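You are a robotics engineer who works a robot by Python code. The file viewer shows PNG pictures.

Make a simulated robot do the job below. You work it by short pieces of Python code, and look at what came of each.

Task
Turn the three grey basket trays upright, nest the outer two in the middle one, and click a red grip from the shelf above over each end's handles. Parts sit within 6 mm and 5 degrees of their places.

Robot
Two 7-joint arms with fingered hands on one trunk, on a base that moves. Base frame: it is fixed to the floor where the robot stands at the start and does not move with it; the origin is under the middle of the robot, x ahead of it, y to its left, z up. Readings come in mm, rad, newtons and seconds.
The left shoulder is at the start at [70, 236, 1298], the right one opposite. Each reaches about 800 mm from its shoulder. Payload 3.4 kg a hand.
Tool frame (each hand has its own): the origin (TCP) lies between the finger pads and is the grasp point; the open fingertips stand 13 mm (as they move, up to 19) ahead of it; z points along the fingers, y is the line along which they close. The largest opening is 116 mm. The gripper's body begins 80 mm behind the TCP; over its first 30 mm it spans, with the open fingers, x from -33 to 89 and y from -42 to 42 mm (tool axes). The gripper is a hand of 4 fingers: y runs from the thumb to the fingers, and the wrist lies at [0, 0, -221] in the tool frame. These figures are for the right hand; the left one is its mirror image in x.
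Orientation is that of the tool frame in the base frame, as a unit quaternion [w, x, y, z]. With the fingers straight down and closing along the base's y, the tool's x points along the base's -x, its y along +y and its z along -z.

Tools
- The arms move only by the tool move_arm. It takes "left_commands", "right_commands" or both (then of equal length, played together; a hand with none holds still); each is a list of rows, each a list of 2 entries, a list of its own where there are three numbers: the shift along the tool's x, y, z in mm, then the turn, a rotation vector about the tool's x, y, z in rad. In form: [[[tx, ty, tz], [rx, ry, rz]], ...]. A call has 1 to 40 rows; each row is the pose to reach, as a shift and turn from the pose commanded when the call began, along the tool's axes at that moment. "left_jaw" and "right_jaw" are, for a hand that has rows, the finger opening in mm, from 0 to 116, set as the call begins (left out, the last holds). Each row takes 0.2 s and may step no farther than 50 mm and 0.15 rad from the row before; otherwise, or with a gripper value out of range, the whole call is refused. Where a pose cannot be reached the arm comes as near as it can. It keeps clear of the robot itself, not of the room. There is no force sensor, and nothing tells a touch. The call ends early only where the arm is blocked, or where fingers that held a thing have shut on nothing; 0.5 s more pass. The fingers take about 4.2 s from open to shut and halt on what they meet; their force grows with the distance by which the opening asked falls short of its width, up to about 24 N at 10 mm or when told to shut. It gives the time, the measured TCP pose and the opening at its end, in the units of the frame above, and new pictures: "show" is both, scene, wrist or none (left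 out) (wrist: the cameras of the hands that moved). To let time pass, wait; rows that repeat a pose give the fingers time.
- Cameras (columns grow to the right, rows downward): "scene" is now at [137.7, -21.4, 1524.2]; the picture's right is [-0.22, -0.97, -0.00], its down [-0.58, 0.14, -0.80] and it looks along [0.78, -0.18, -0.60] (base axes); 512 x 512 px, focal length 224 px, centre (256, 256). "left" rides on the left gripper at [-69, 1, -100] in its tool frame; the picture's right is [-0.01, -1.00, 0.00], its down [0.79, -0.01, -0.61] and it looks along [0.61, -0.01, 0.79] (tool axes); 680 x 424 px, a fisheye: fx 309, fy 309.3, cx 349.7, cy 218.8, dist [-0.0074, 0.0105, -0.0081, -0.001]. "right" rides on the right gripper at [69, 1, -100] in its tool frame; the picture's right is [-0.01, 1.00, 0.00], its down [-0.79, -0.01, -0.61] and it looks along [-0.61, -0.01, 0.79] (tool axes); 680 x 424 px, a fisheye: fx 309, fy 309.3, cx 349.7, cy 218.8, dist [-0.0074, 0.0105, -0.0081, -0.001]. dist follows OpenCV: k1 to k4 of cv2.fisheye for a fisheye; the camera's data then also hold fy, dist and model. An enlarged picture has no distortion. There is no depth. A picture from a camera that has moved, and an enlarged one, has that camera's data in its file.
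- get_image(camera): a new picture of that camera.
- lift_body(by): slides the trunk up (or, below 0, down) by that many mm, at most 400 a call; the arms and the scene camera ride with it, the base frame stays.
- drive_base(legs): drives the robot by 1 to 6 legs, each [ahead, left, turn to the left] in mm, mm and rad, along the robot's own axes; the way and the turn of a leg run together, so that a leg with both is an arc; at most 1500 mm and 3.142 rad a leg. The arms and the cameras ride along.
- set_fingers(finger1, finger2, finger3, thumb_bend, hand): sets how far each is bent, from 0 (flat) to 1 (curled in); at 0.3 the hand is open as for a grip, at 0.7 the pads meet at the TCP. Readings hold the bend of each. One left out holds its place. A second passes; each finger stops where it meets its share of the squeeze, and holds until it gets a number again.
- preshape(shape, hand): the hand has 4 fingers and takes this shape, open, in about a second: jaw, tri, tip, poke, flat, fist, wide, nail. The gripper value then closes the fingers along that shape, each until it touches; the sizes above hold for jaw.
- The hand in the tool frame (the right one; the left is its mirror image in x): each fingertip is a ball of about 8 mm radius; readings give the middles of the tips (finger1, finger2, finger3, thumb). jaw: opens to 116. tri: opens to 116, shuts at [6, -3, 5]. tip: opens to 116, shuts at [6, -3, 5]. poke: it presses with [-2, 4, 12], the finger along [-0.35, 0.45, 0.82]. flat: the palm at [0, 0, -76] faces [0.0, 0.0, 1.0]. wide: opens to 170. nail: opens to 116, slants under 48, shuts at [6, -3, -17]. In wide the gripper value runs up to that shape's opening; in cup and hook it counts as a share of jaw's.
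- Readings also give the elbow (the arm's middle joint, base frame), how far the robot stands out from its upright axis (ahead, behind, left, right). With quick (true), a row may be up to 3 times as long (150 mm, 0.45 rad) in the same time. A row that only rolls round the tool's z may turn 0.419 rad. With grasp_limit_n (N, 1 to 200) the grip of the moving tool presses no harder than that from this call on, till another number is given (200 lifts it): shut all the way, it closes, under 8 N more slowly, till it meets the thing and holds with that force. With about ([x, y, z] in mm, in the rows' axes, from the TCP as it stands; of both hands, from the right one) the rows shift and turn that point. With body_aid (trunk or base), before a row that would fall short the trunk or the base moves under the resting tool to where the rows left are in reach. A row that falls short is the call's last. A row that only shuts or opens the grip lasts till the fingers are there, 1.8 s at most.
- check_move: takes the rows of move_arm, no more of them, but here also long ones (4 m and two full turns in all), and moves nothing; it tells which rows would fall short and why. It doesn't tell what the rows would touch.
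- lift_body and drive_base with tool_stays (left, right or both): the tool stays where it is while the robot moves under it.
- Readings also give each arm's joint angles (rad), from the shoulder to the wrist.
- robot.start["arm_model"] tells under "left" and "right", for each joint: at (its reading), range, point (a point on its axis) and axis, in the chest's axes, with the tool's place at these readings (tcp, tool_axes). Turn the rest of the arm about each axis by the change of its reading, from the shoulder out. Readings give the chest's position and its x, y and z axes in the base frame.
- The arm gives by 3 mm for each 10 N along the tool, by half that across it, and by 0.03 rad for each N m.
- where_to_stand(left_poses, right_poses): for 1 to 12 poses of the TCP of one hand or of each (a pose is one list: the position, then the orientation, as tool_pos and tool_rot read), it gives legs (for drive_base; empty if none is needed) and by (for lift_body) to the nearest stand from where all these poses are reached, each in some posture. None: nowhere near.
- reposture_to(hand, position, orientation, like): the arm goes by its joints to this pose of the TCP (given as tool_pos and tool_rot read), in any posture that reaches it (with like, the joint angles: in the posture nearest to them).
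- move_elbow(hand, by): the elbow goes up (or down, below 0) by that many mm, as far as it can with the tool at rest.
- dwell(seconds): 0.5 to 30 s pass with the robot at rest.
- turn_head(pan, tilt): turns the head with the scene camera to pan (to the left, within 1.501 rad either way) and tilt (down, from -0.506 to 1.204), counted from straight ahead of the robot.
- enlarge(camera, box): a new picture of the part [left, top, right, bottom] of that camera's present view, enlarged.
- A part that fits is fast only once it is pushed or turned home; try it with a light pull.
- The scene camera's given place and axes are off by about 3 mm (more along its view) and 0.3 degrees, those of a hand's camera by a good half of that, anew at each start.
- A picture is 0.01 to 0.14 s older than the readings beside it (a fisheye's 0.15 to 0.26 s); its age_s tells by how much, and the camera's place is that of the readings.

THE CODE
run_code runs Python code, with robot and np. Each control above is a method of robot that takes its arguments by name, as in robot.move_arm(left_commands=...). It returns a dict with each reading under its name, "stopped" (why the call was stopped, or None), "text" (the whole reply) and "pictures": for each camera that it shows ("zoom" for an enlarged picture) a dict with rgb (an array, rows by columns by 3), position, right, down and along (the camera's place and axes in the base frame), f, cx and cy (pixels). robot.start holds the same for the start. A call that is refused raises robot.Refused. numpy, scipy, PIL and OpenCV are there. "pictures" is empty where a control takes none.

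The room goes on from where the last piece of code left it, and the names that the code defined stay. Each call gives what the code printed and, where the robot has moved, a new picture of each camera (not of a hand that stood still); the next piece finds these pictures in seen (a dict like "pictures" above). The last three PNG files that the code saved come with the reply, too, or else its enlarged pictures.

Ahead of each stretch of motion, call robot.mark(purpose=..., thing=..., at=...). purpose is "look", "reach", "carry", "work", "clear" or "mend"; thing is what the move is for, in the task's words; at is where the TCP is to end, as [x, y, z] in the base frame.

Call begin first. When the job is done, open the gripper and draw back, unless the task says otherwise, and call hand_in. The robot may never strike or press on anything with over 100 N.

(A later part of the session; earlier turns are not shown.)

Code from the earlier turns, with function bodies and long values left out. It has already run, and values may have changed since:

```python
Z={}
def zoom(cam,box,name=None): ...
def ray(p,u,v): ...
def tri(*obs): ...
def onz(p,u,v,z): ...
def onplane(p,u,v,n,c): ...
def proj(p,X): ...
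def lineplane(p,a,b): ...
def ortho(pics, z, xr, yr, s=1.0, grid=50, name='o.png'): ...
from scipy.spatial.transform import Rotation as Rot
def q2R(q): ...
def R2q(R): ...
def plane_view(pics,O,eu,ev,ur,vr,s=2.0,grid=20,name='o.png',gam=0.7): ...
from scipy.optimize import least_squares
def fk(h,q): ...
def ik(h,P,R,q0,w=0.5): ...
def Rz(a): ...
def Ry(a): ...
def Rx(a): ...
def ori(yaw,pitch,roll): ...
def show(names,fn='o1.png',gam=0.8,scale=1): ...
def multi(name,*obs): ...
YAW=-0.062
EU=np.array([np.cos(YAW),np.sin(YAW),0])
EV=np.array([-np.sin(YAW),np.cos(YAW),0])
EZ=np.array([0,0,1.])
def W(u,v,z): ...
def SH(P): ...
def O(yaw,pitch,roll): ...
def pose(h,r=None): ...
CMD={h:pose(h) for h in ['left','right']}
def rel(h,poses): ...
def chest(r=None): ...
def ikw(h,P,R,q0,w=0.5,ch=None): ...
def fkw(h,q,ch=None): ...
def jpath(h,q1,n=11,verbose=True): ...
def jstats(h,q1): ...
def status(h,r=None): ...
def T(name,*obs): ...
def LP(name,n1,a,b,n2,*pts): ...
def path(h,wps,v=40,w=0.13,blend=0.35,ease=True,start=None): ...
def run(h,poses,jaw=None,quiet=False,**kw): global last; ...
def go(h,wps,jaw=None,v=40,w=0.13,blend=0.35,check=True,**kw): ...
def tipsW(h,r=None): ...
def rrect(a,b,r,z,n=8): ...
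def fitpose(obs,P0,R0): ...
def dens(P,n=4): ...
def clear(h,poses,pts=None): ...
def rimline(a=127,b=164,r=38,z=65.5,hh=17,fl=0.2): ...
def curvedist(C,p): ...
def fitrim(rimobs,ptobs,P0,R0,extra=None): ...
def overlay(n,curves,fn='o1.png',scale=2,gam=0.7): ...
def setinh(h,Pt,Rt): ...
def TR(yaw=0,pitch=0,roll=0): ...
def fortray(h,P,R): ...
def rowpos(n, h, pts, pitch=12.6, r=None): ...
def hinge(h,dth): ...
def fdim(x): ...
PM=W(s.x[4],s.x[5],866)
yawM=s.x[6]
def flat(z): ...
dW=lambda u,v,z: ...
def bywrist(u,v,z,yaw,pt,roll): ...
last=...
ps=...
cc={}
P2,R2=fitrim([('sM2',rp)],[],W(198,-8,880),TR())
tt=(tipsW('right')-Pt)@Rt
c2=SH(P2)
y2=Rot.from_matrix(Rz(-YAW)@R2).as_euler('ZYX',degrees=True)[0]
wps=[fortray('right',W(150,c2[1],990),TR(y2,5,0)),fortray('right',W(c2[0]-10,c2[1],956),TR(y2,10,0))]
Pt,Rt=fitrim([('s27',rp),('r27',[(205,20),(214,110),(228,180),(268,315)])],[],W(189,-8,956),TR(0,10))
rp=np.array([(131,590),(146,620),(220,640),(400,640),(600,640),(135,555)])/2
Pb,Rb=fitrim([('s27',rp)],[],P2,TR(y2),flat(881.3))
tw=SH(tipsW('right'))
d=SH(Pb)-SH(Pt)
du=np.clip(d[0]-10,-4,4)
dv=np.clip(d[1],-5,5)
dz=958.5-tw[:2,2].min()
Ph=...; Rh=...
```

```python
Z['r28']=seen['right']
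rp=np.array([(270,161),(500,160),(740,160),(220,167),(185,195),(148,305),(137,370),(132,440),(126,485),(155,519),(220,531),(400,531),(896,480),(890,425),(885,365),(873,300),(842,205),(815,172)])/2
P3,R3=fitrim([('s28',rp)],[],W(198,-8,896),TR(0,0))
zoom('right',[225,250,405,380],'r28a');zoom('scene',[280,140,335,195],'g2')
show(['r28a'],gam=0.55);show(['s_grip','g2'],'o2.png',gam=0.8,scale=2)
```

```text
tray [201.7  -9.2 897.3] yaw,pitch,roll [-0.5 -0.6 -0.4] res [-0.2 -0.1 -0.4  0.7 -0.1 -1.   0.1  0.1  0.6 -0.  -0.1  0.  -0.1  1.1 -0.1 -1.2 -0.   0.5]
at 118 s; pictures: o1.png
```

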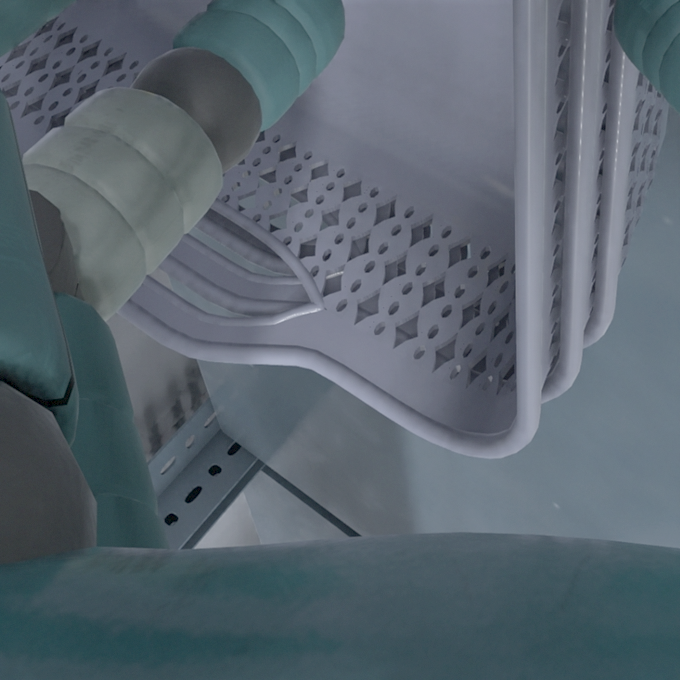

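```python
show(['s_grip'],'g_a.png',gam=0.8,scale=2);show(['g2'],'g_b.png',gam=0.8,scale=2)
```

```text
at 118 s; pictures: g_a.png, g_b.png
```

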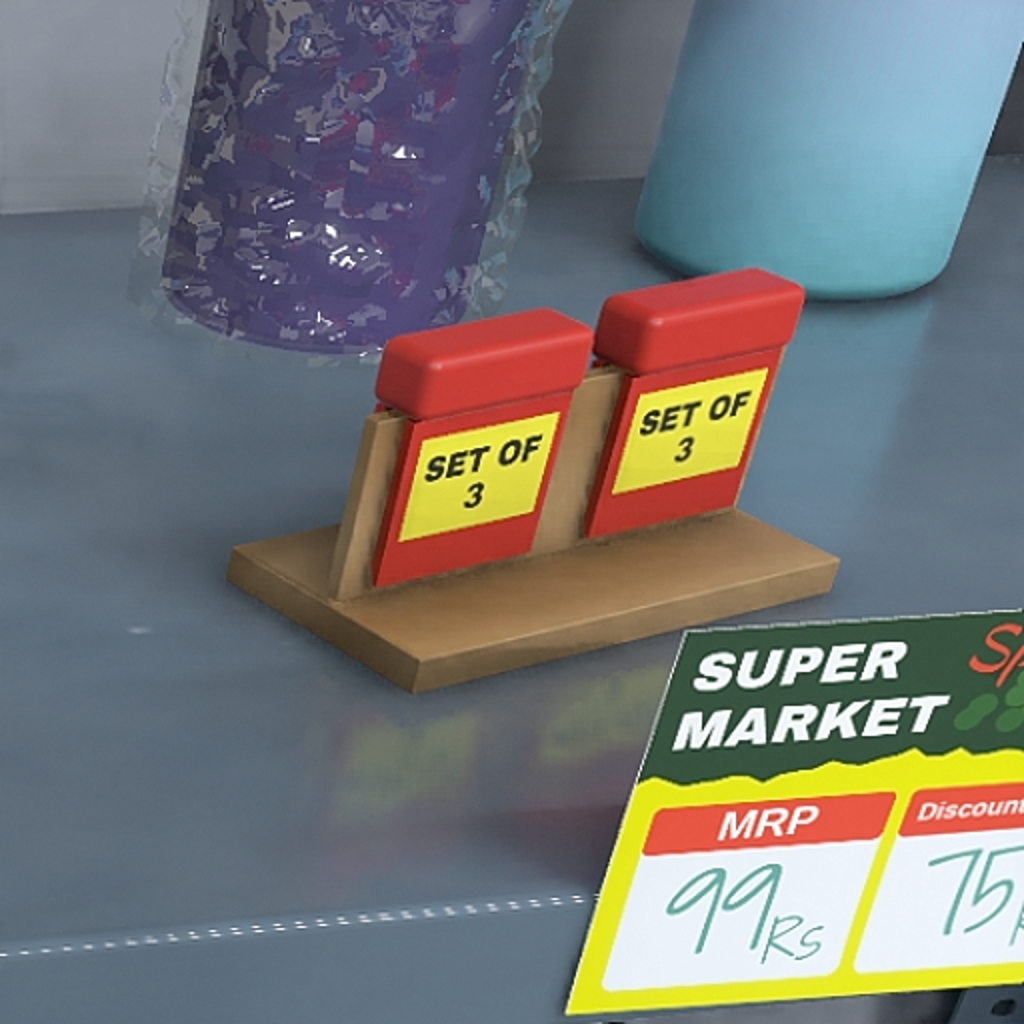

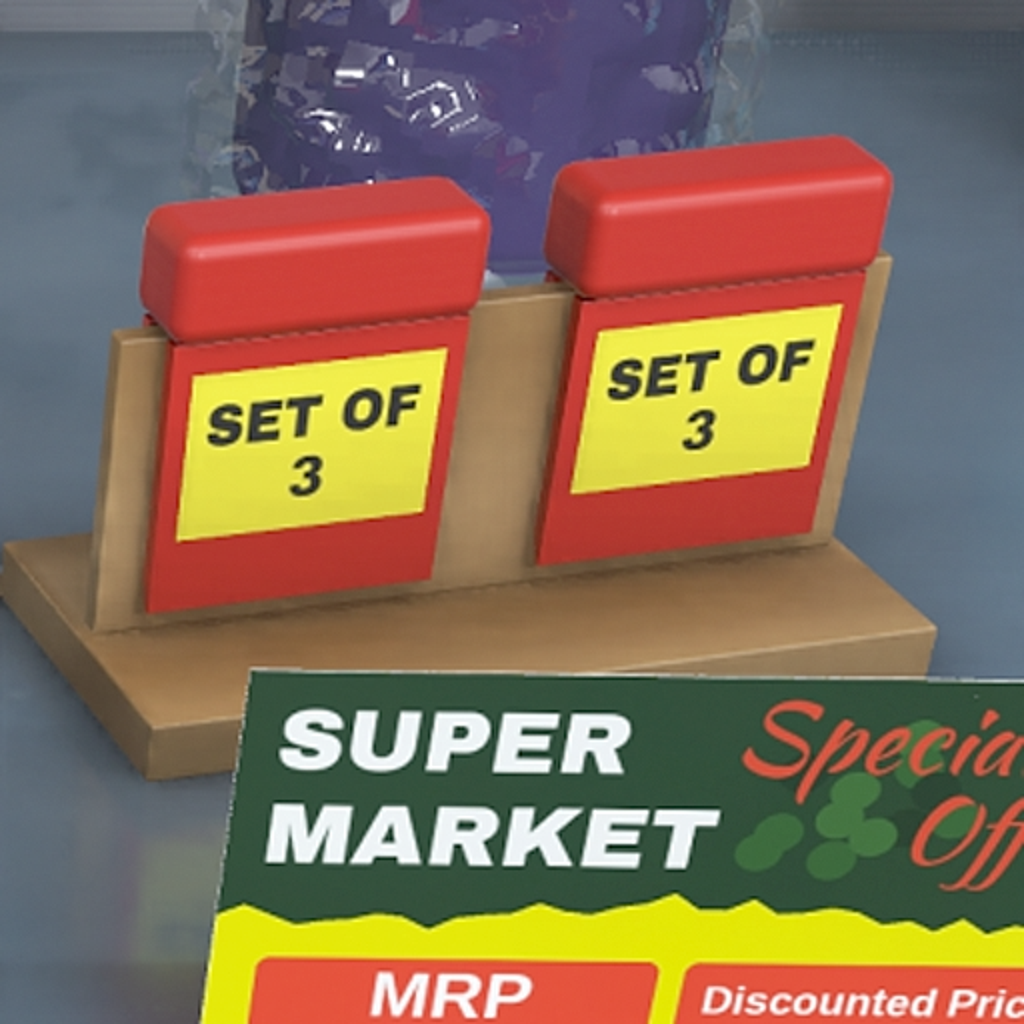

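```python
def T2(name,a,b): return T(name,('s_grip',a[0]/2,a[1]/2),('g2',b[0]/2,b[1]/2))
G={}
for n,a,b in [('Lbl',(377,587),(148,612)),('Lbr',(530,553),(430,579)),('Ltl',(416,423),(174,346)),('Ltr',(573,391),(470,316)),('Rbl',(590,539),(540,566)),('Rbr',(734,507),(810,532)),('Rtl',(634,378),(581,303)),('Rtr',(783,347),(865,272)),
 ('fin tl front',(378,423),(120,343)),('fin tl back',(367,416),(112,330)),('fin bl',(338,601),(95,633)),('base fl top',(420,661),(153,727)),('base fl bot',(414,693),(148,779)),('base bl top',(235,547),(4,546)),('base fr top',(840,558),(937,627)),('back leg top',(377,404),(146,315)),('tag tl',(686,630),(250,669))]:
    G[n]=T2(n,a,b)
cL=(G['Lbl']+G['Lbr']+G['Ltl']+G['Ltr'])/4;cR=(G['Rbl']+G['Rbr']+G['Rtl']+G['Rtr'])/4
ef=(G['Lbl']+G['Ltl']-G['Rbr']-G['Rtr']);ef[2]=0;ef/=np.linalg.norm(ef);en=np.array([ef[1],-ef[0],0]);print(SH(cL),SH(cR),np.degrees(np.arctan2(en[1],en[0])-YAW))
a=plane_view([Z['g2']],[cL[0],cL[1],0],-ef,EZ,(-40,95),(1245,1335),s=8,grid=10,name='g_c.png')
S2=robot.get_image(camera='scene')['pictures']['scene'];zoom('scene',[60,10,280,230],'u1');zoom('scene',[260,10,480,230],'u2')
plane_view([S2,Z['u1'],Z['u2']],W(0,0,1248),-EV,EU,(-600,600),(-20,400),s=1.1,grid=50,name='g_d.png')
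```

```text
Lbl [ 113.4  -83.9 1261. ] [0.1, 0.1]
Lbr [ 124.1 -124.1 1260.7] [0.1, 0.1]
Ltl [ 113.1  -83.6 1296.9] [0.2, 0.2]
Ltr [ 124.7 -124.2 1296.3] [0.2, 0.2]
Rbl [ 127.9 -139.9 1260.9] [0.1, 0.1]
Rbr [ 138.  -179.6 1261.2] [0.0, 0.0]
Rtl [ 127.8 -139.4 1296.8] [0.3, 0.3]
Rtr [ 138.3 -179.5 1296.9] [0.3, 0.3]
fin tl front [ 115.8  -76.9 1296.3] [0.2, 0.2]
fin tl back [ 119.2  -76.2 1296.5] [0.1, 0.1]
fin bl [ 115.8  -77.3 1257. ] [0.2, 0.2]
base fl top [  89.   -82.5 1256.3] [0.1, 0.1]
base fl bot [  88.2  -82.4 1249.4] [0.1, 0.1]
base bl top [ 144.6  -67.2 1256.8] [0.4, 0.4]
base fr top [ 118.  -193.8 1256.8] [0.2, 0.2]
back leg top [ 125.2  -81.3 1296.2] [0.2, 0.2]
tag tl [   9.7  -80.2 1301.8] [0.3, 0.3]
[ 118.8 -103.9 1278.7] [ 133.  -159.6 1279. ] 14.57320200562544
at 118 s; pictures: g_c.png, g_d.png
```

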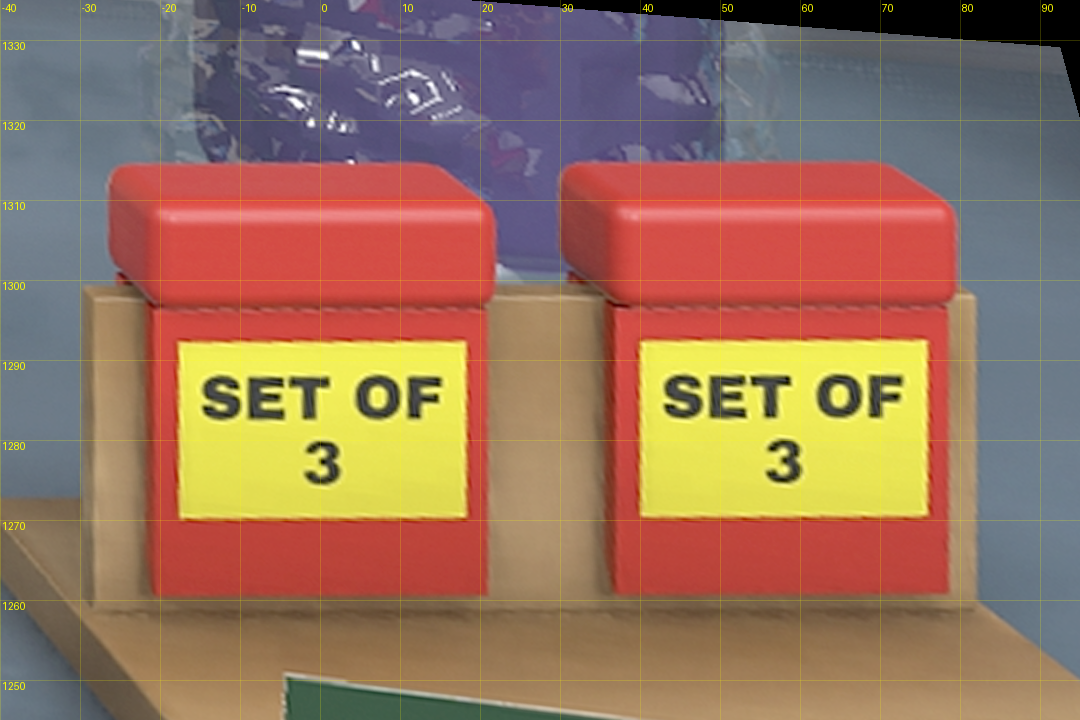

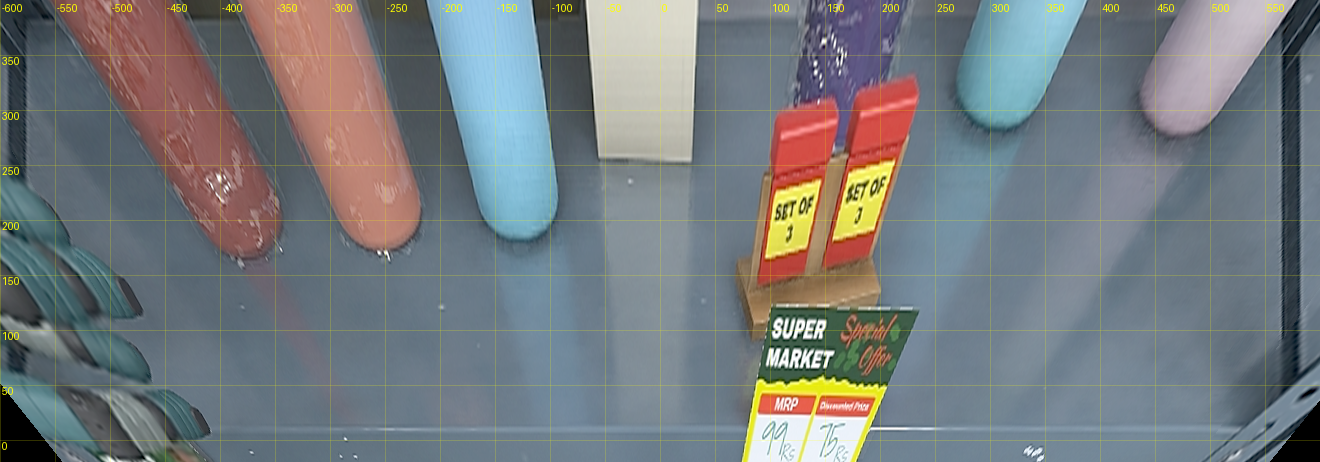

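```python
GYAW=14.6-90;GP=35
keys={'park':None,'preL':(W(100,0,1345),O(GYAW,GP,-90)),'gL':(W(124.8,-98,1288),O(GYAW,GP,-90)),'gR':(W(139,-154,1288),O(GYAW,GP,-90)),'upR':(W(139,-154,1345),O(GYAW,GP,-90)),'out':(W(-50,-100,1345),O(-50,GP,-90)),'mid':(W(-55,-150,1200),O(-25,GP,-90)),'low':(W(-30,-168,1030),O(0,GP,-90)),'pR':(W(200,-168,968),O(0,GP,-90)),'lowL':(W(0,160,1020),O(0,GP,-90)),'pL':(W(200,160,968),O(0,GP,-90))}
c0,C0=chest()
for du,dv in [(120,-70),(140,-60),(120,-110)]:
    ch=(c0+dW(du,dv,0),C0);q=np.array(last['left_joint angles']);print(du,dv,SH(ch[0]))
    for n,k_ in keys.items():
        if k_ is None: continue
        q,e=ikw('left',*k_,q,w=2,ch=ch);print('  ',n,q.round(2).tolist(),round(e,1),SH(fkw('left',q,ch)[2][3]).round())
print(robot.where_to_stand(left_poses=[[float(x) for x in k_[0]]+R2q(k_[1]) for k_ in keys.values() if k_ is not None])['text'][:300])
```

```text
120 -70 [-452.6  -69.7 1298.1]
   preL [1.22, 0.28, -0.27, 1.44, 1.38, -1.77, 1.11] 0.0 [-125.  235. 1233.]
   gL [1.17, 0.12, -0.43, 1.35, 1.23, -1.56, 1.08] 0.0 [-122.  186. 1214.]
   gR [1.25, -0.01, -0.49, 1.17, 1.18, -1.47, 1.06] 0.0 [-117.  150. 1235.]
   upR [1.41, -0.05, -0.46, 1.05, 1.2, -1.52, 1.08] 0.0 [-111.  141. 1279.]
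   out [1.11, 0.05, -0.49, 2.23, 0.88, -1.96, 2.05] 0.0 [-127.  166. 1198.]
   mid [0.92, 0.07, -1.11, 2.28, 0.2, -1.9, 2.52] 0.0 [-157.  161. 1142.]
   low [0.74, -0.02, -1.47, 1.81, -0.23, -1.81, 2.98] 0.0 [-199.  131. 1097.]
   pR [0.98, -0.28, -1.3, 0.7, -0.07, -0.99, 2.91] 0.1 [-168.   64. 1163.]
   lowL [0.4, 1.27, -1.02, 2.44, -0.04, -1.14, 3.0] 0.1 [-328.  421. 1206.]
   pL [0.76, 0.76, -1.09, 1.56, 0.18, -0.81, 2.67] 0.0 [-225.  336. 1149.]
140 -60 [-432.6  -59.7 1298.1]
   preL [1.19, 0.29, -0.28, 1.55, 1.39, -1.76, 1.18] 0.0 [-108.  247. 1224.]
   gL [1.13, 0.13, -0.45, 1.46, 1.23, -1.56, 1.15] 0.0 [-106.  199. 1205.]
   gR [1.21, 0.0, -0.52, 1.28, 1.17, -1.47, 1.14] 0.0 [ -99.  162. 1225.]
   upR [1.37, -0.04, -0.49, 1.17, 1.2, -1.52, 1.16] 0.0 [ -92.  152. 1268.]
   out [1.13, 0.03, -0.53, 2.27, 0.88, -1.98, 2.12] 0.0 [-105.  171. 1204.]
   mid [0.98, 0.04, -1.18, 2.29, 0.22, -1.94, 2.61] 0.0 [-130.  161. 1153.]
   low [0.72, -0.07, -1.5, 1.81, -0.25, -1.85, 3.0] 0.0 [-184.  129. 1095.]
   pR [0.95, -0.26, -1.32, 0.8, -0.08, -1.06, 2.94] 0.1 [-151.   79. 1155.]
   lowL [0.3, 1.25, -0.98, 2.5, -0.1, -1.19, 3.0] 0.1 [-315.  429. 1198.]
   pL [0.68, 0.77, -1.04, 1.66, 0.13, -0.86, 2.68] 0.0 [-217.  349. 1140.]
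120 -110 [-452.6 -109.7 1298.1]
   preL [1.21, 0.35, -0.23, 1.43, 1.43, -1.81, 1.06] 0.0 [-131.  214. 1233.]
   gL [1.14, 0.19, -0.37, 1.39, 1.28, -1.61, 1.04] 0.0 [-127.  168. 1209.]
   gR [1.21, 0.07, -0.45, 1.24, 1.22, -1.53, 1.04] 0.0 [-118.  133. 1226.]
   upR [1.37, 0.04, -0.42, 1.12, 1.24, -1.58, 1.06] 0.0 [-110.  124. 1269.]
   out [1.08, 0.14, -0.38, 2.29, 0.99, -1.98, 2.02] 0.0 [-131.  155. 1192.]
   mid [0.87, 0.2, -1.03, 2.41, 0.24, -1.9, 2.48] 0.0 [-166.  155. 1132.]
   low [0.69, 0.11, -1.43, 1.96, -0.26, -1.81, 2.93] 0.0 [-207.  129. 1087.]
   pR [0.93, -0.1, -1.26, 0.96, -0.07, -1.05, 2.87] 0.1 [-163.   72. 1143.]
   lowL [0.02, 1.39, -0.63, 2.44, -0.01, -0.98, 3.0] 0.2 [-358.  393. 1231.]
   pL [0.6, 0.78, -0.86, 1.56, 0.24, -0.75, 2.47] 0.0 [-248.  303. 1134.]
legs: [[0.0, -75.0, 0.0], [0.0, 0.0, -0.524]]
by: 0.0
at 118 s; pictures: scene
```

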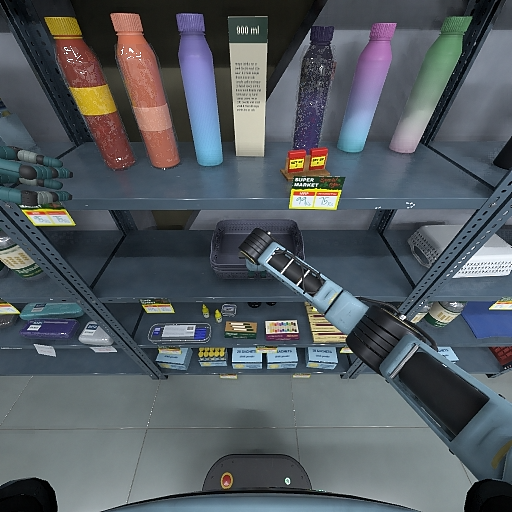

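```python
keys.update({'out':(W(-45,-150,1345),O(-55,25,-90)),'mid':(W(-50,-165,1200),O(-35,20,-90)),'low':(W(-20,-168,1030),O(-12,30,-90))})
for du,dv in [(100,-150),(100,-180),(115,-170)]:
    ch=(c0+dW(du,dv,0),C0);q=np.array(last['left_joint angles']);print(du,dv,SH(ch[0]))
    for n,k_ in keys.items():
        if k_ is None: continue
        q,e=ikw('left',*k_,q,w=2,ch=ch);print('  ',n,q.round(2).tolist(),round(e,1),SH(fkw('left',q,ch)[2][3]).round())
```

```text
100 -150 [-472.6 -149.7 1298.1]
   preL [1.26, 0.38, -0.19, 1.28, 1.42, -1.85, 0.93] 0.0 [-151.  183. 1247.]
   gL [1.17, 0.23, -0.32, 1.28, 1.3, -1.65, 0.94] 0.0 [-146.  139. 1218.]
   gR [1.24, 0.11, -0.39, 1.15, 1.24, -1.57, 0.94] 0.0 [-137.  105. 1234.]
   upR [1.4, 0.08, -0.37, 1.03, 1.26, -1.62, 0.96] 0.0 [-130.   97. 1278.]
   out [0.9, 0.12, -0.31, 2.29, 0.92, -1.78, 1.79] 0.0 [-173.  110. 1149.]
   mid [0.39, 0.32, -0.76, 2.51, 0.11, -1.38, 2.04] 6.7 [-282.  154. 1060.]
   low [0.2, 0.24, -1.0, 2.13, -0.48, -1.32, 2.41] 0.0 [-336.  127. 1034.]
   pR [0.72, -0.13, -0.8, 1.01, -0.33, -0.96, 2.55] 0.1 [-213.   30. 1108.]
   lowL [-0.41, 0.6, 0.13, 2.34, 0.28, -0.97, 1.97] 0.1 [-467.  244. 1080.]
   pL [0.37, 0.37, -0.17, 1.43, 0.29, -0.79, 1.72] 0.0 [-284.  182. 1068.]
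100 -180 [-472.6 -179.7 1298.1]
   preL [1.27, 0.43, -0.17, 1.23, 1.44, -1.89, 0.89] 0.0 [-155.  165. 1250.]
   gL [1.16, 0.27, -0.28, 1.28, 1.33, -1.69, 0.9] 0.0 [-149.  122. 1217.]
   gR [1.22, 0.16, -0.35, 1.18, 1.27, -1.61, 0.91] 0.0 [-139.   90. 1230.]
   upR [1.39, 0.13, -0.34, 1.05, 1.28, -1.66, 0.94] 0.0 [-131.   82. 1274.]
   out [0.87, 0.16, -0.21, 2.32, 1.0, -1.81, 1.75] 0.0 [-178.   94. 1145.]
   mid [0.36, 0.37, -0.64, 2.51, 0.23, -1.34, 1.97] 22.5 [-291.  138. 1060.]
   low [0.1, 0.29, -0.9, 2.21, -0.45, -1.26, 2.34] 0.0 [-358.  114. 1032.]
   pR [0.65, -0.07, -0.73, 1.12, -0.32, -0.96, 2.46] 0.1 [-223.   18. 1094.]
   lowL [-0.43, 0.55, 0.25, 2.31, 0.41, -0.94, 1.82] 0.1 [-474.  206. 1077.]
   pL [0.37, 0.37, -0.08, 1.4, 0.36, -0.79, 1.59] 0.0 [-285.  153. 1068.]
115 -170 [-457.6 -169.7 1298.1]
   preL [1.23, 0.44, -0.16, 1.34, 1.47, -1.88, 0.95] 0.0 [-143.  177. 1240.]
   gL [1.13, 0.28, -0.29, 1.38, 1.34, -1.69, 0.96] 0.0 [-137.  135. 1208.]
   gR [1.19, 0.17, -0.37, 1.27, 1.27, -1.61, 0.98] 0.0 [-127.  102. 1220.]
   upR [1.35, 0.14, -0.36, 1.16, 1.29, -1.66, 1.01] 0.0 [-117.   94. 1264.]
   out [0.89, 0.17, -0.26, 2.36, 0.99, -1.81, 1.82] 0.0 [-161.  105. 1147.]
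   mid [0.44, 0.39, -0.76, 2.51, 0.17, -1.37, 2.09] 29.9 [-258.  153. 1071.]
   low [0.19, 0.34, -1.02, 2.22, -0.46, -1.34, 2.46] 0.0 [-324.  135. 1039.]
   pR [0.66, -0.03, -0.84, 1.18, -0.29, -1.01, 2.54] 0.0 [-207.   37. 1093.]
   lowL [-0.51, 0.58, 0.24, 2.37, 0.37, -0.92, 1.9] 0.1 [-474.  222. 1087.]
   pL [0.31, 0.39, -0.1, 1.49, 0.33, -0.8, 1.66] 0.0 [-285.  168. 1064.]
at 118 s; pictures: none, as the robot has not moved
```

```python
Ph,Rh=CMD['right']
wps=[(Ph+dW(-25,-5,18),Rh),(W(-90,-130,1000),O(5,42,-180)),(W(-205,-280,935),O(5,35,-180))]
robot.mark(purpose='clear',thing='right basket tray',at=[float(x) for x in wps[-1][0]])
if go('right',wps,v=42):
    zoom('scene',[200,205,315,320],'sM3')
    robot.mark(purpose='reach',thing='red grip',at=[float(x) for x in W(124.8,-98,1288)])
    last=robot.drive_base(legs=[[95,-150,0]])
    CMD={h:pose(h) for h in CMD};status('left');status('right');print(last['robot x, y, heading'],SH(last['chest position']))
    zoom('scene',[215,135,285,205],'g3');zoom('scene',[140,215,275,350],'sM4');show(['g3'],'g_a.png',scale=2);show(['sM4'],'g_b.png',gam=0.7,scale=2)
```

```text
right t 121.4 stopped None SH [-206.  -280.3  935.3] err [-1.  -0.3  0.3] roterr [-0.1  0.2 -0.1] w 35.9
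  q [-0.18, 1.494, -0.913, 2.377, -0.641, -0.869, -1.267] elbow [-498. -511. 1253.] chest [-53.4, -237.7, 1298.3] bend [0.58, 0.58, 0.58, 0.58]
  tips [[19.6, 26.5, 4.0], [-19.2, 25.1, 5.0], [-19.3, -25.3, 4.6], [17.7, -26.0, 3.9]]
left t 123.7 stopped None SH [   3.7  174.7 1343.9] err [0. 0. 0.] roterr [0. 0. 0.] w 37.2
  q [0.674, 0.859, 0.354, 1.874, 1.588, -1.726, 1.272] elbow [-279.  292. 1182.] chest [30.6, -394.4, 1297.2] bend [0.58, 0.57, 0.58, 0.57]
  tips [[-18.9, 26.1, 3.6], [19.1, 25.8, 6.0], [19.3, -26.4, 4.4], [-19.2, -26.0, 3.2]]
right t 123.7 stopped None SH [-112.9 -434.   935. ] err [0. 0. 0.] roterr [0. 0. 0.] w 35.9
  q [-0.178, 1.496, -0.913, 2.379, -0.639, -0.871, -1.271] elbow [-408. -659. 1253.] chest [30.6, -394.4, 1297.2] bend [0.58, 0.58, 0.58, 0.58]
  tips [[19.6, 26.5, 4.0], [-19.2, 25.1, 5.0], [-19.3, -25.3, 4.6], [17.7, -26.0, 3.9]]
[29.7, -393.6, -0.067] [-478.9 -152.4 1297.2]
at 124 s; pictures: scene, right, left, g_a.png, g_b.png
```

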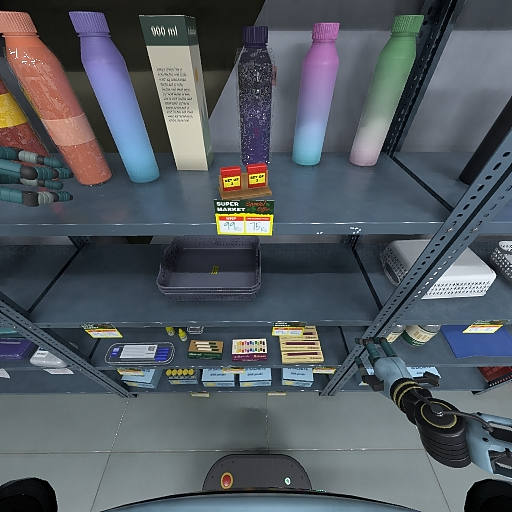

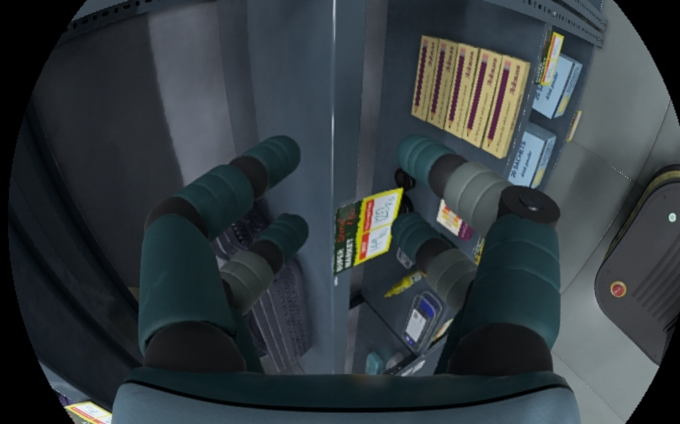

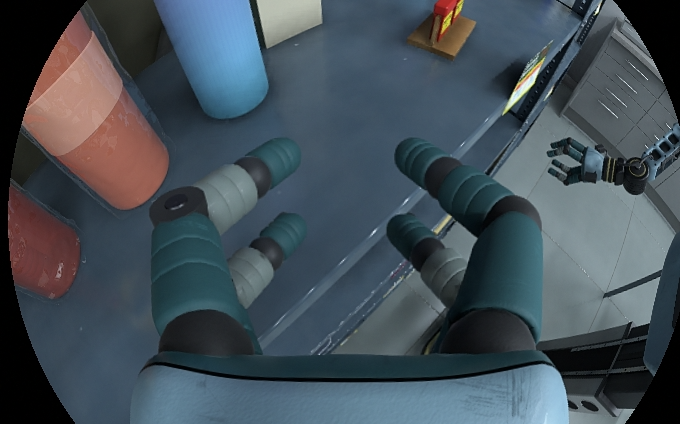

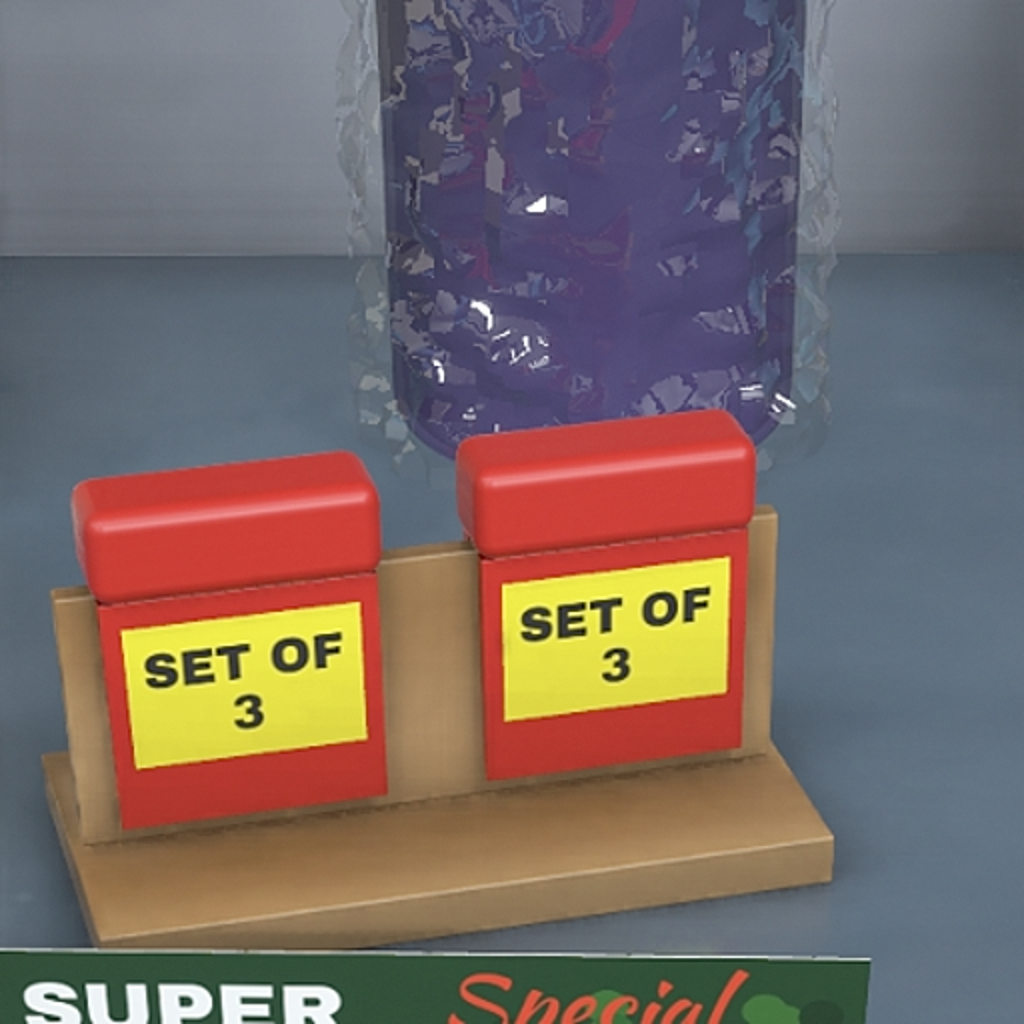

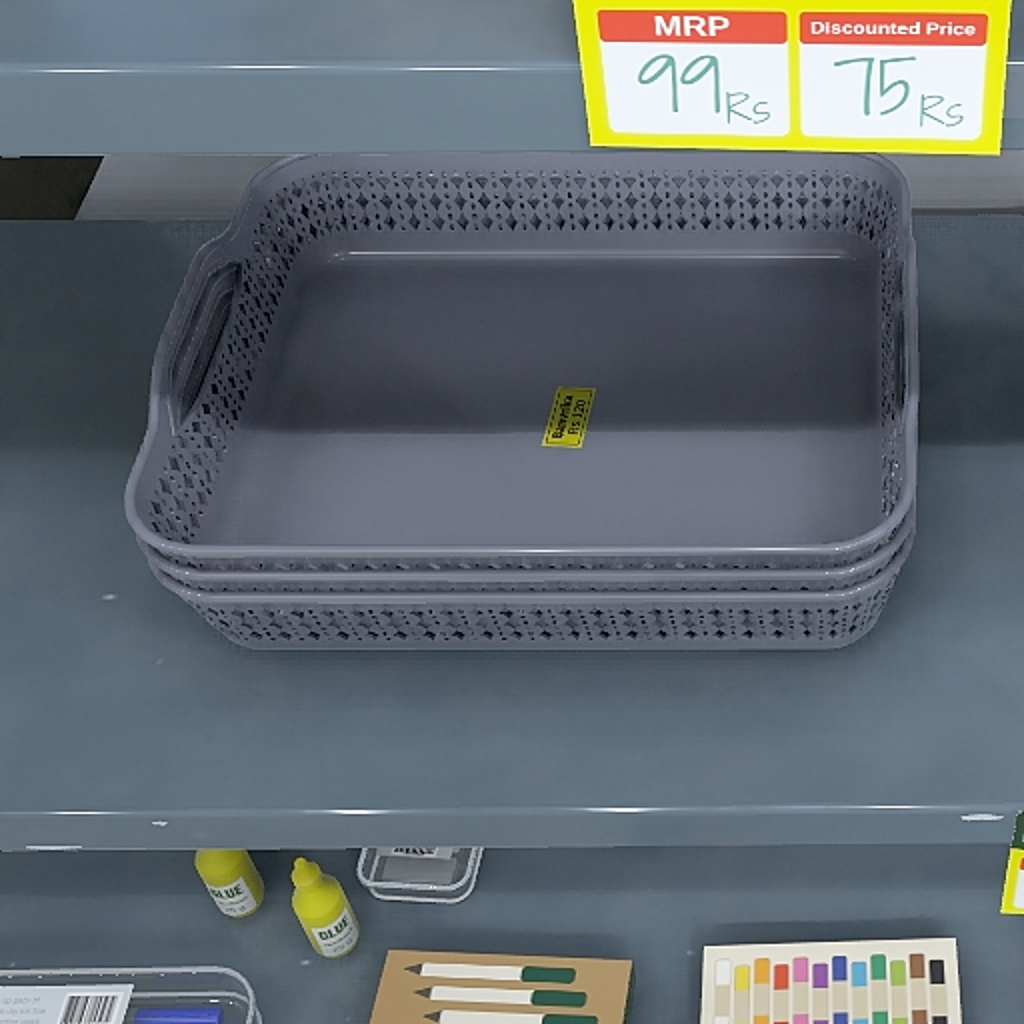

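```python
def T3(name,a,b): return T(name,('s_grip',a[0]/2,a[1]/2),('g3',b[0]/2,b[1]/2))
for n,a,b in [('Lbl',(377,587),(124,830)),('Lbr',(530,553),(387,794)),('Ltl',(416,423),(100,607)),('Ltr',(573,391),(376,573)),('Rbl',(590,539),(488,780)),('Rtr',(783,347),(748,528))]: T3(n,a,b)
GL=W(124.8,-98.8,1296.7);RG=TR(GYAW)
wps=[(W(75,60,1345),O(-70,31,-90)),(GL+RG@np.array([-62,9,20]),O(GYAW-4,GP,-90))]
go('left',wps,v=30,w=0.11)
zoom('left',[290,20,430,160],'lg1');show(['lg1'],'g_a.png',scale=1.5);print(RG.T@(Z['lg1']['position']-GL))
```

```text
Lbl [ 114.1  -84.4 1260.5] [0.2, 0.2]
Lbr [ 124.7 -124.5 1260.5] [0.0, 0.0]
Ltl [ 114.4  -84.5 1296.2] [0.3, 0.3]
Ltr [ 125.  -124.4 1296.2] [0.2, 0.2]
Rbl [ 128.4 -140.2 1260.9] [0.0, 0.0]
Rtr [ 139.4 -180.4 1296.6] [0.2, 0.2]
left t 127.0 stopped None SH [ 119.2  -35.6 1316. ] err [ 1.4  1.  -0.7] roterr [ 0.  -0.1  0.1] w 37.2
  q [1.293, 0.389, -0.358, 1.15, 1.515, -1.737, 0.815] elbow [-154.  173. 1253.] chest [30.8, -396.2, 1298.0] bend [0.58, 0.57, 0.58, 0.57]
  tips [[-18.9, 26.1, 3.6], [19.1, 25.8, 6.0], [19.3, -26.4, 4.4], [-19.2, -26.0, 3.2]]
[-105.3   12.9  134.7]
at 127 s; pictures: scene, left, g_a.png
```

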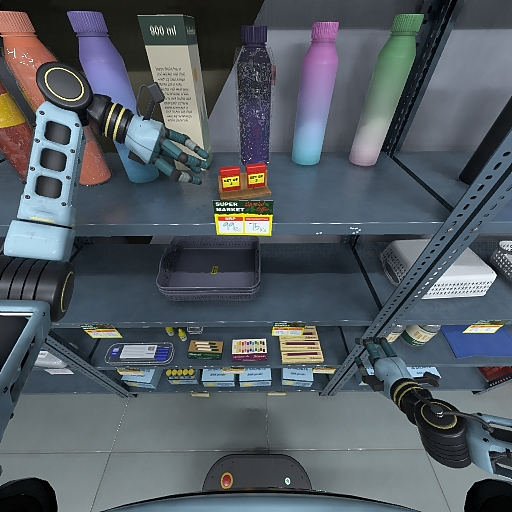

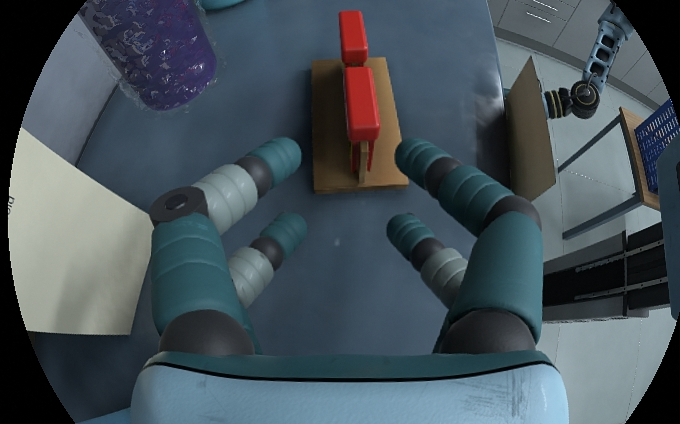

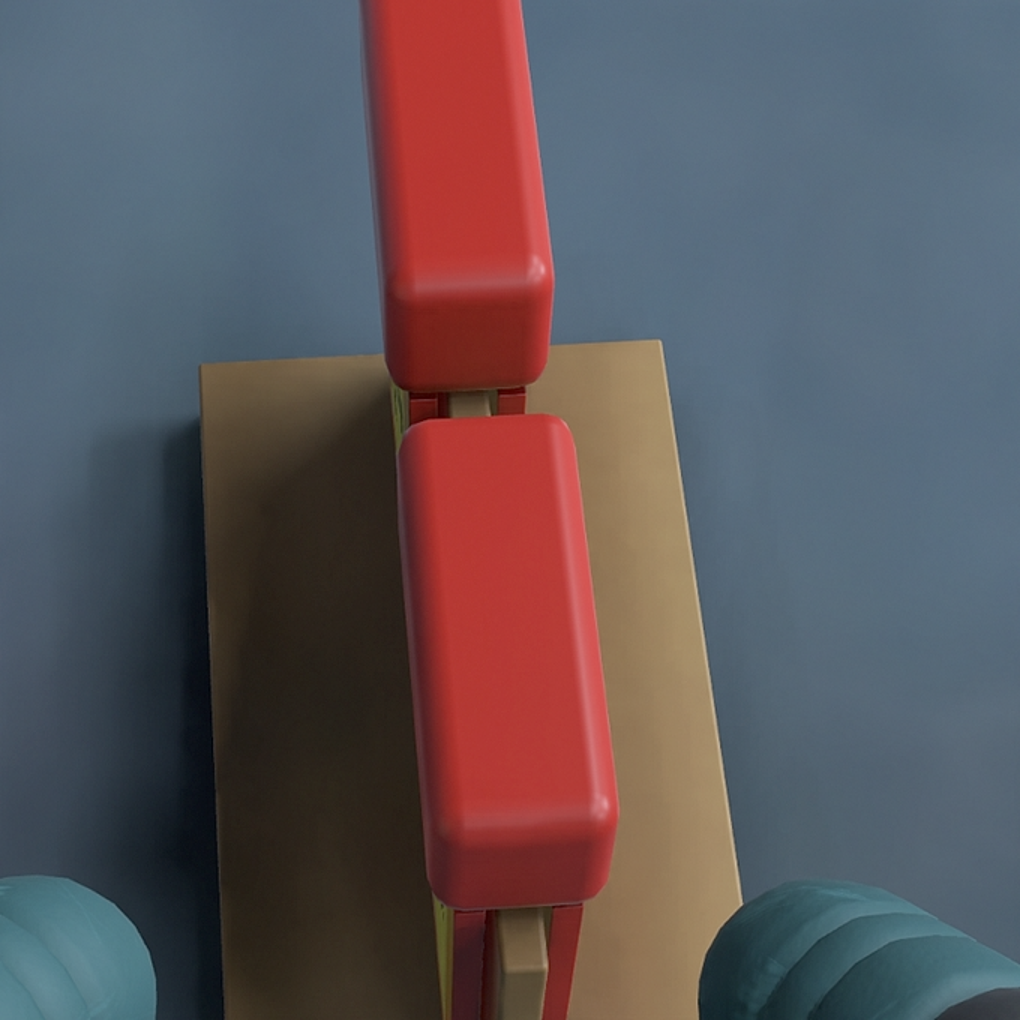

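```python
zoom('left',[325,120,400,195],'lg2');show(['lg2'],'g_b.png',scale=1.5,gam=0.6)
zoom('scene',[150,120,280,250],'g4');overlay('g4',[tipsW('left')],'g_c.png')
```

```text
at 127 s; pictures: g_b.png, g_c.png
```

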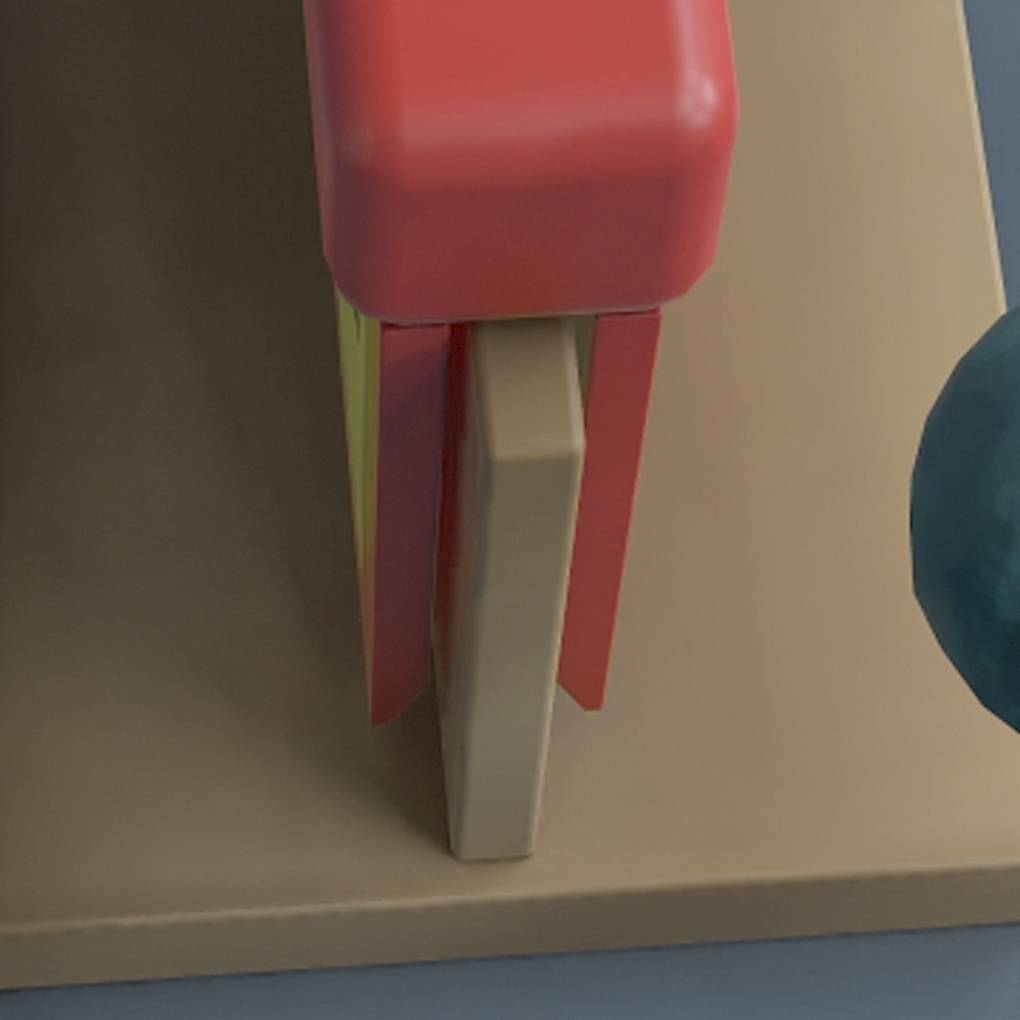

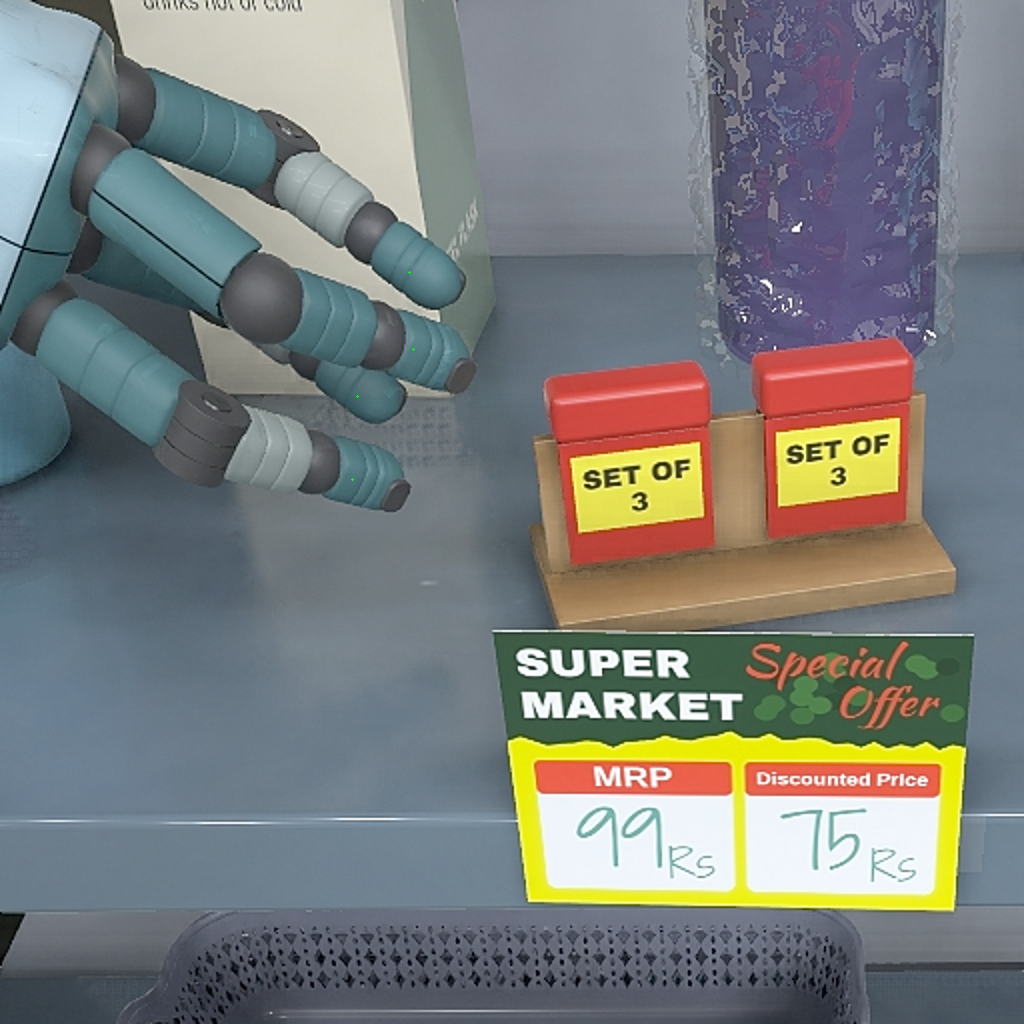

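```python
def fitpts(obs,P0,R0,upright=True,extra=None):
    def f(x):
        R=Rot.from_rotvec(x[3:]).as_matrix()@R0;P=P0+x[:3]
        o=[(proj(Z[n],P+R@np.array(m,float))[0]-np.array(uv)/sc)*np.linalg.norm(P-Z[n]['position'])/Z[n]['f'] for n,m,uv,sc in obs]
        if upright: o.append([300*R[2,0],300*R[2,1]])
        if extra: o.append(extra(P,R))
        return np.concatenate(o)
    s=least_squares(f,np.zeros(6),x_scale=[1,1,1,.01,.01,.01]);P=P0+s.x[:3];R=Rot.from_rotvec(s.x[3:]).as_matrix()@R0
    print(SH(P),Rot.from_matrix(Rz(-YAW)@R).as_euler('ZYX',degrees=True),'res',s.fun.round(1));return P,R
Pg,Rg=fitpts([('lg2',(-21,6.4,0),(381,326),1.5),('lg2',(-21,-6.4,0),(661,313),1.5),('lg2',(-21,6.4,-36),(372,724),1.5),('lg2',(-21,-6.4,-36),(601,709),1.5),('lg1',(36.5,6.4,0),(409,395),1.5),('lg1',(36.5,-6.4,0),(526,388),1.5),('lg1',(86.2,28.8,-40),(201,364),1.5),('lg1',(86.2,-28.8,-40),(662,340),1.5)],GL,RG)
zoom('left',[240,125,470,270],'lt');overlay('lt',[tipsW('left')],'g_a.png')
```

```text
[ 124.2  -98.5 1296.3] [-75.   0.  -0.] res [-0.7  0.1  0.8 -0.2 -0.7  0.   0.6 -0.  -0.6  0.3  0.8  0.3  0.5 -0.4 -0.7 -0.3 -0.1 -0. ]
at 127 s; pictures: g_a.png
```

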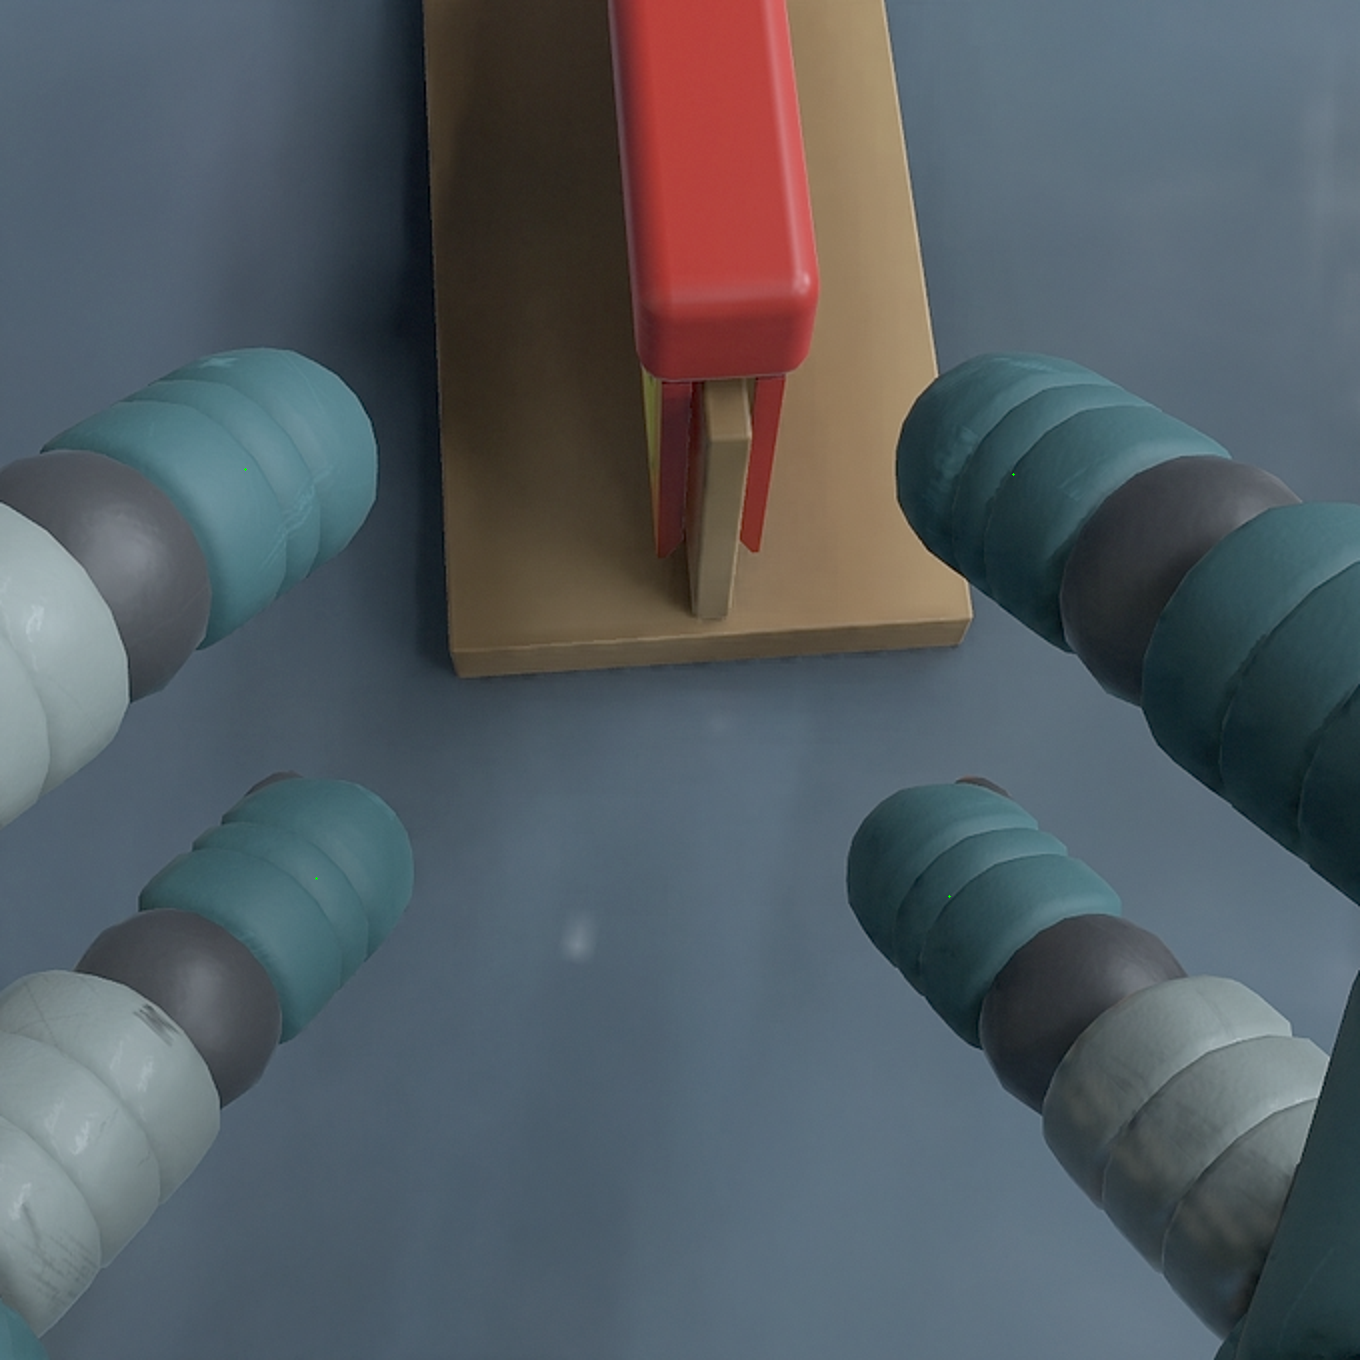

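```python
RH0=Rz(-YAW)@O(0,GP,-90)   # tool axes in the grip's frame
TG=np.array([-3.5,0,-7])
go('left',[(Pg+Rg@np.array([-34,1,3]),Rg@RH0),(Pg+Rg@TG,Rg@RH0)],v=14,w=0.05)
print((tipsW('left')-Pg)@Rg)
zoom('left',[240,95,470,325],'lg3');zoom('scene',[190,135,280,225],'g5');show(['lg3','g5'],'g_b.png',scale=1.25)
```

```text
left t 128.9 stopped None SH [ 125.6  -95.  1288.9] err [ 2.3  0.2 -0.4] roterr [0.3 0.1 0. ] w 37.2
  q [1.206, 0.319, -0.415, 1.278, 1.414, -1.593, 0.946] elbow [-151.  154. 1230.] chest [30.8, -396.5, 1298.0] bend [0.58, 0.57, 0.58, 0.57]
  tips [[-18.9, 26.1, 3.6], [19.1, 25.8, 6.0], [19.3, -26.4, 4.4], [-19.2, -26.0, 3.2]]
[[ 10.8  28.4   5.9]
 [ -9.2  28.1 -26.4]
 [-10.6 -24.1 -25.6]
 [ 10.7 -23.7   6.5]]
at 129 s; pictures: scene, left, g_b.png
```

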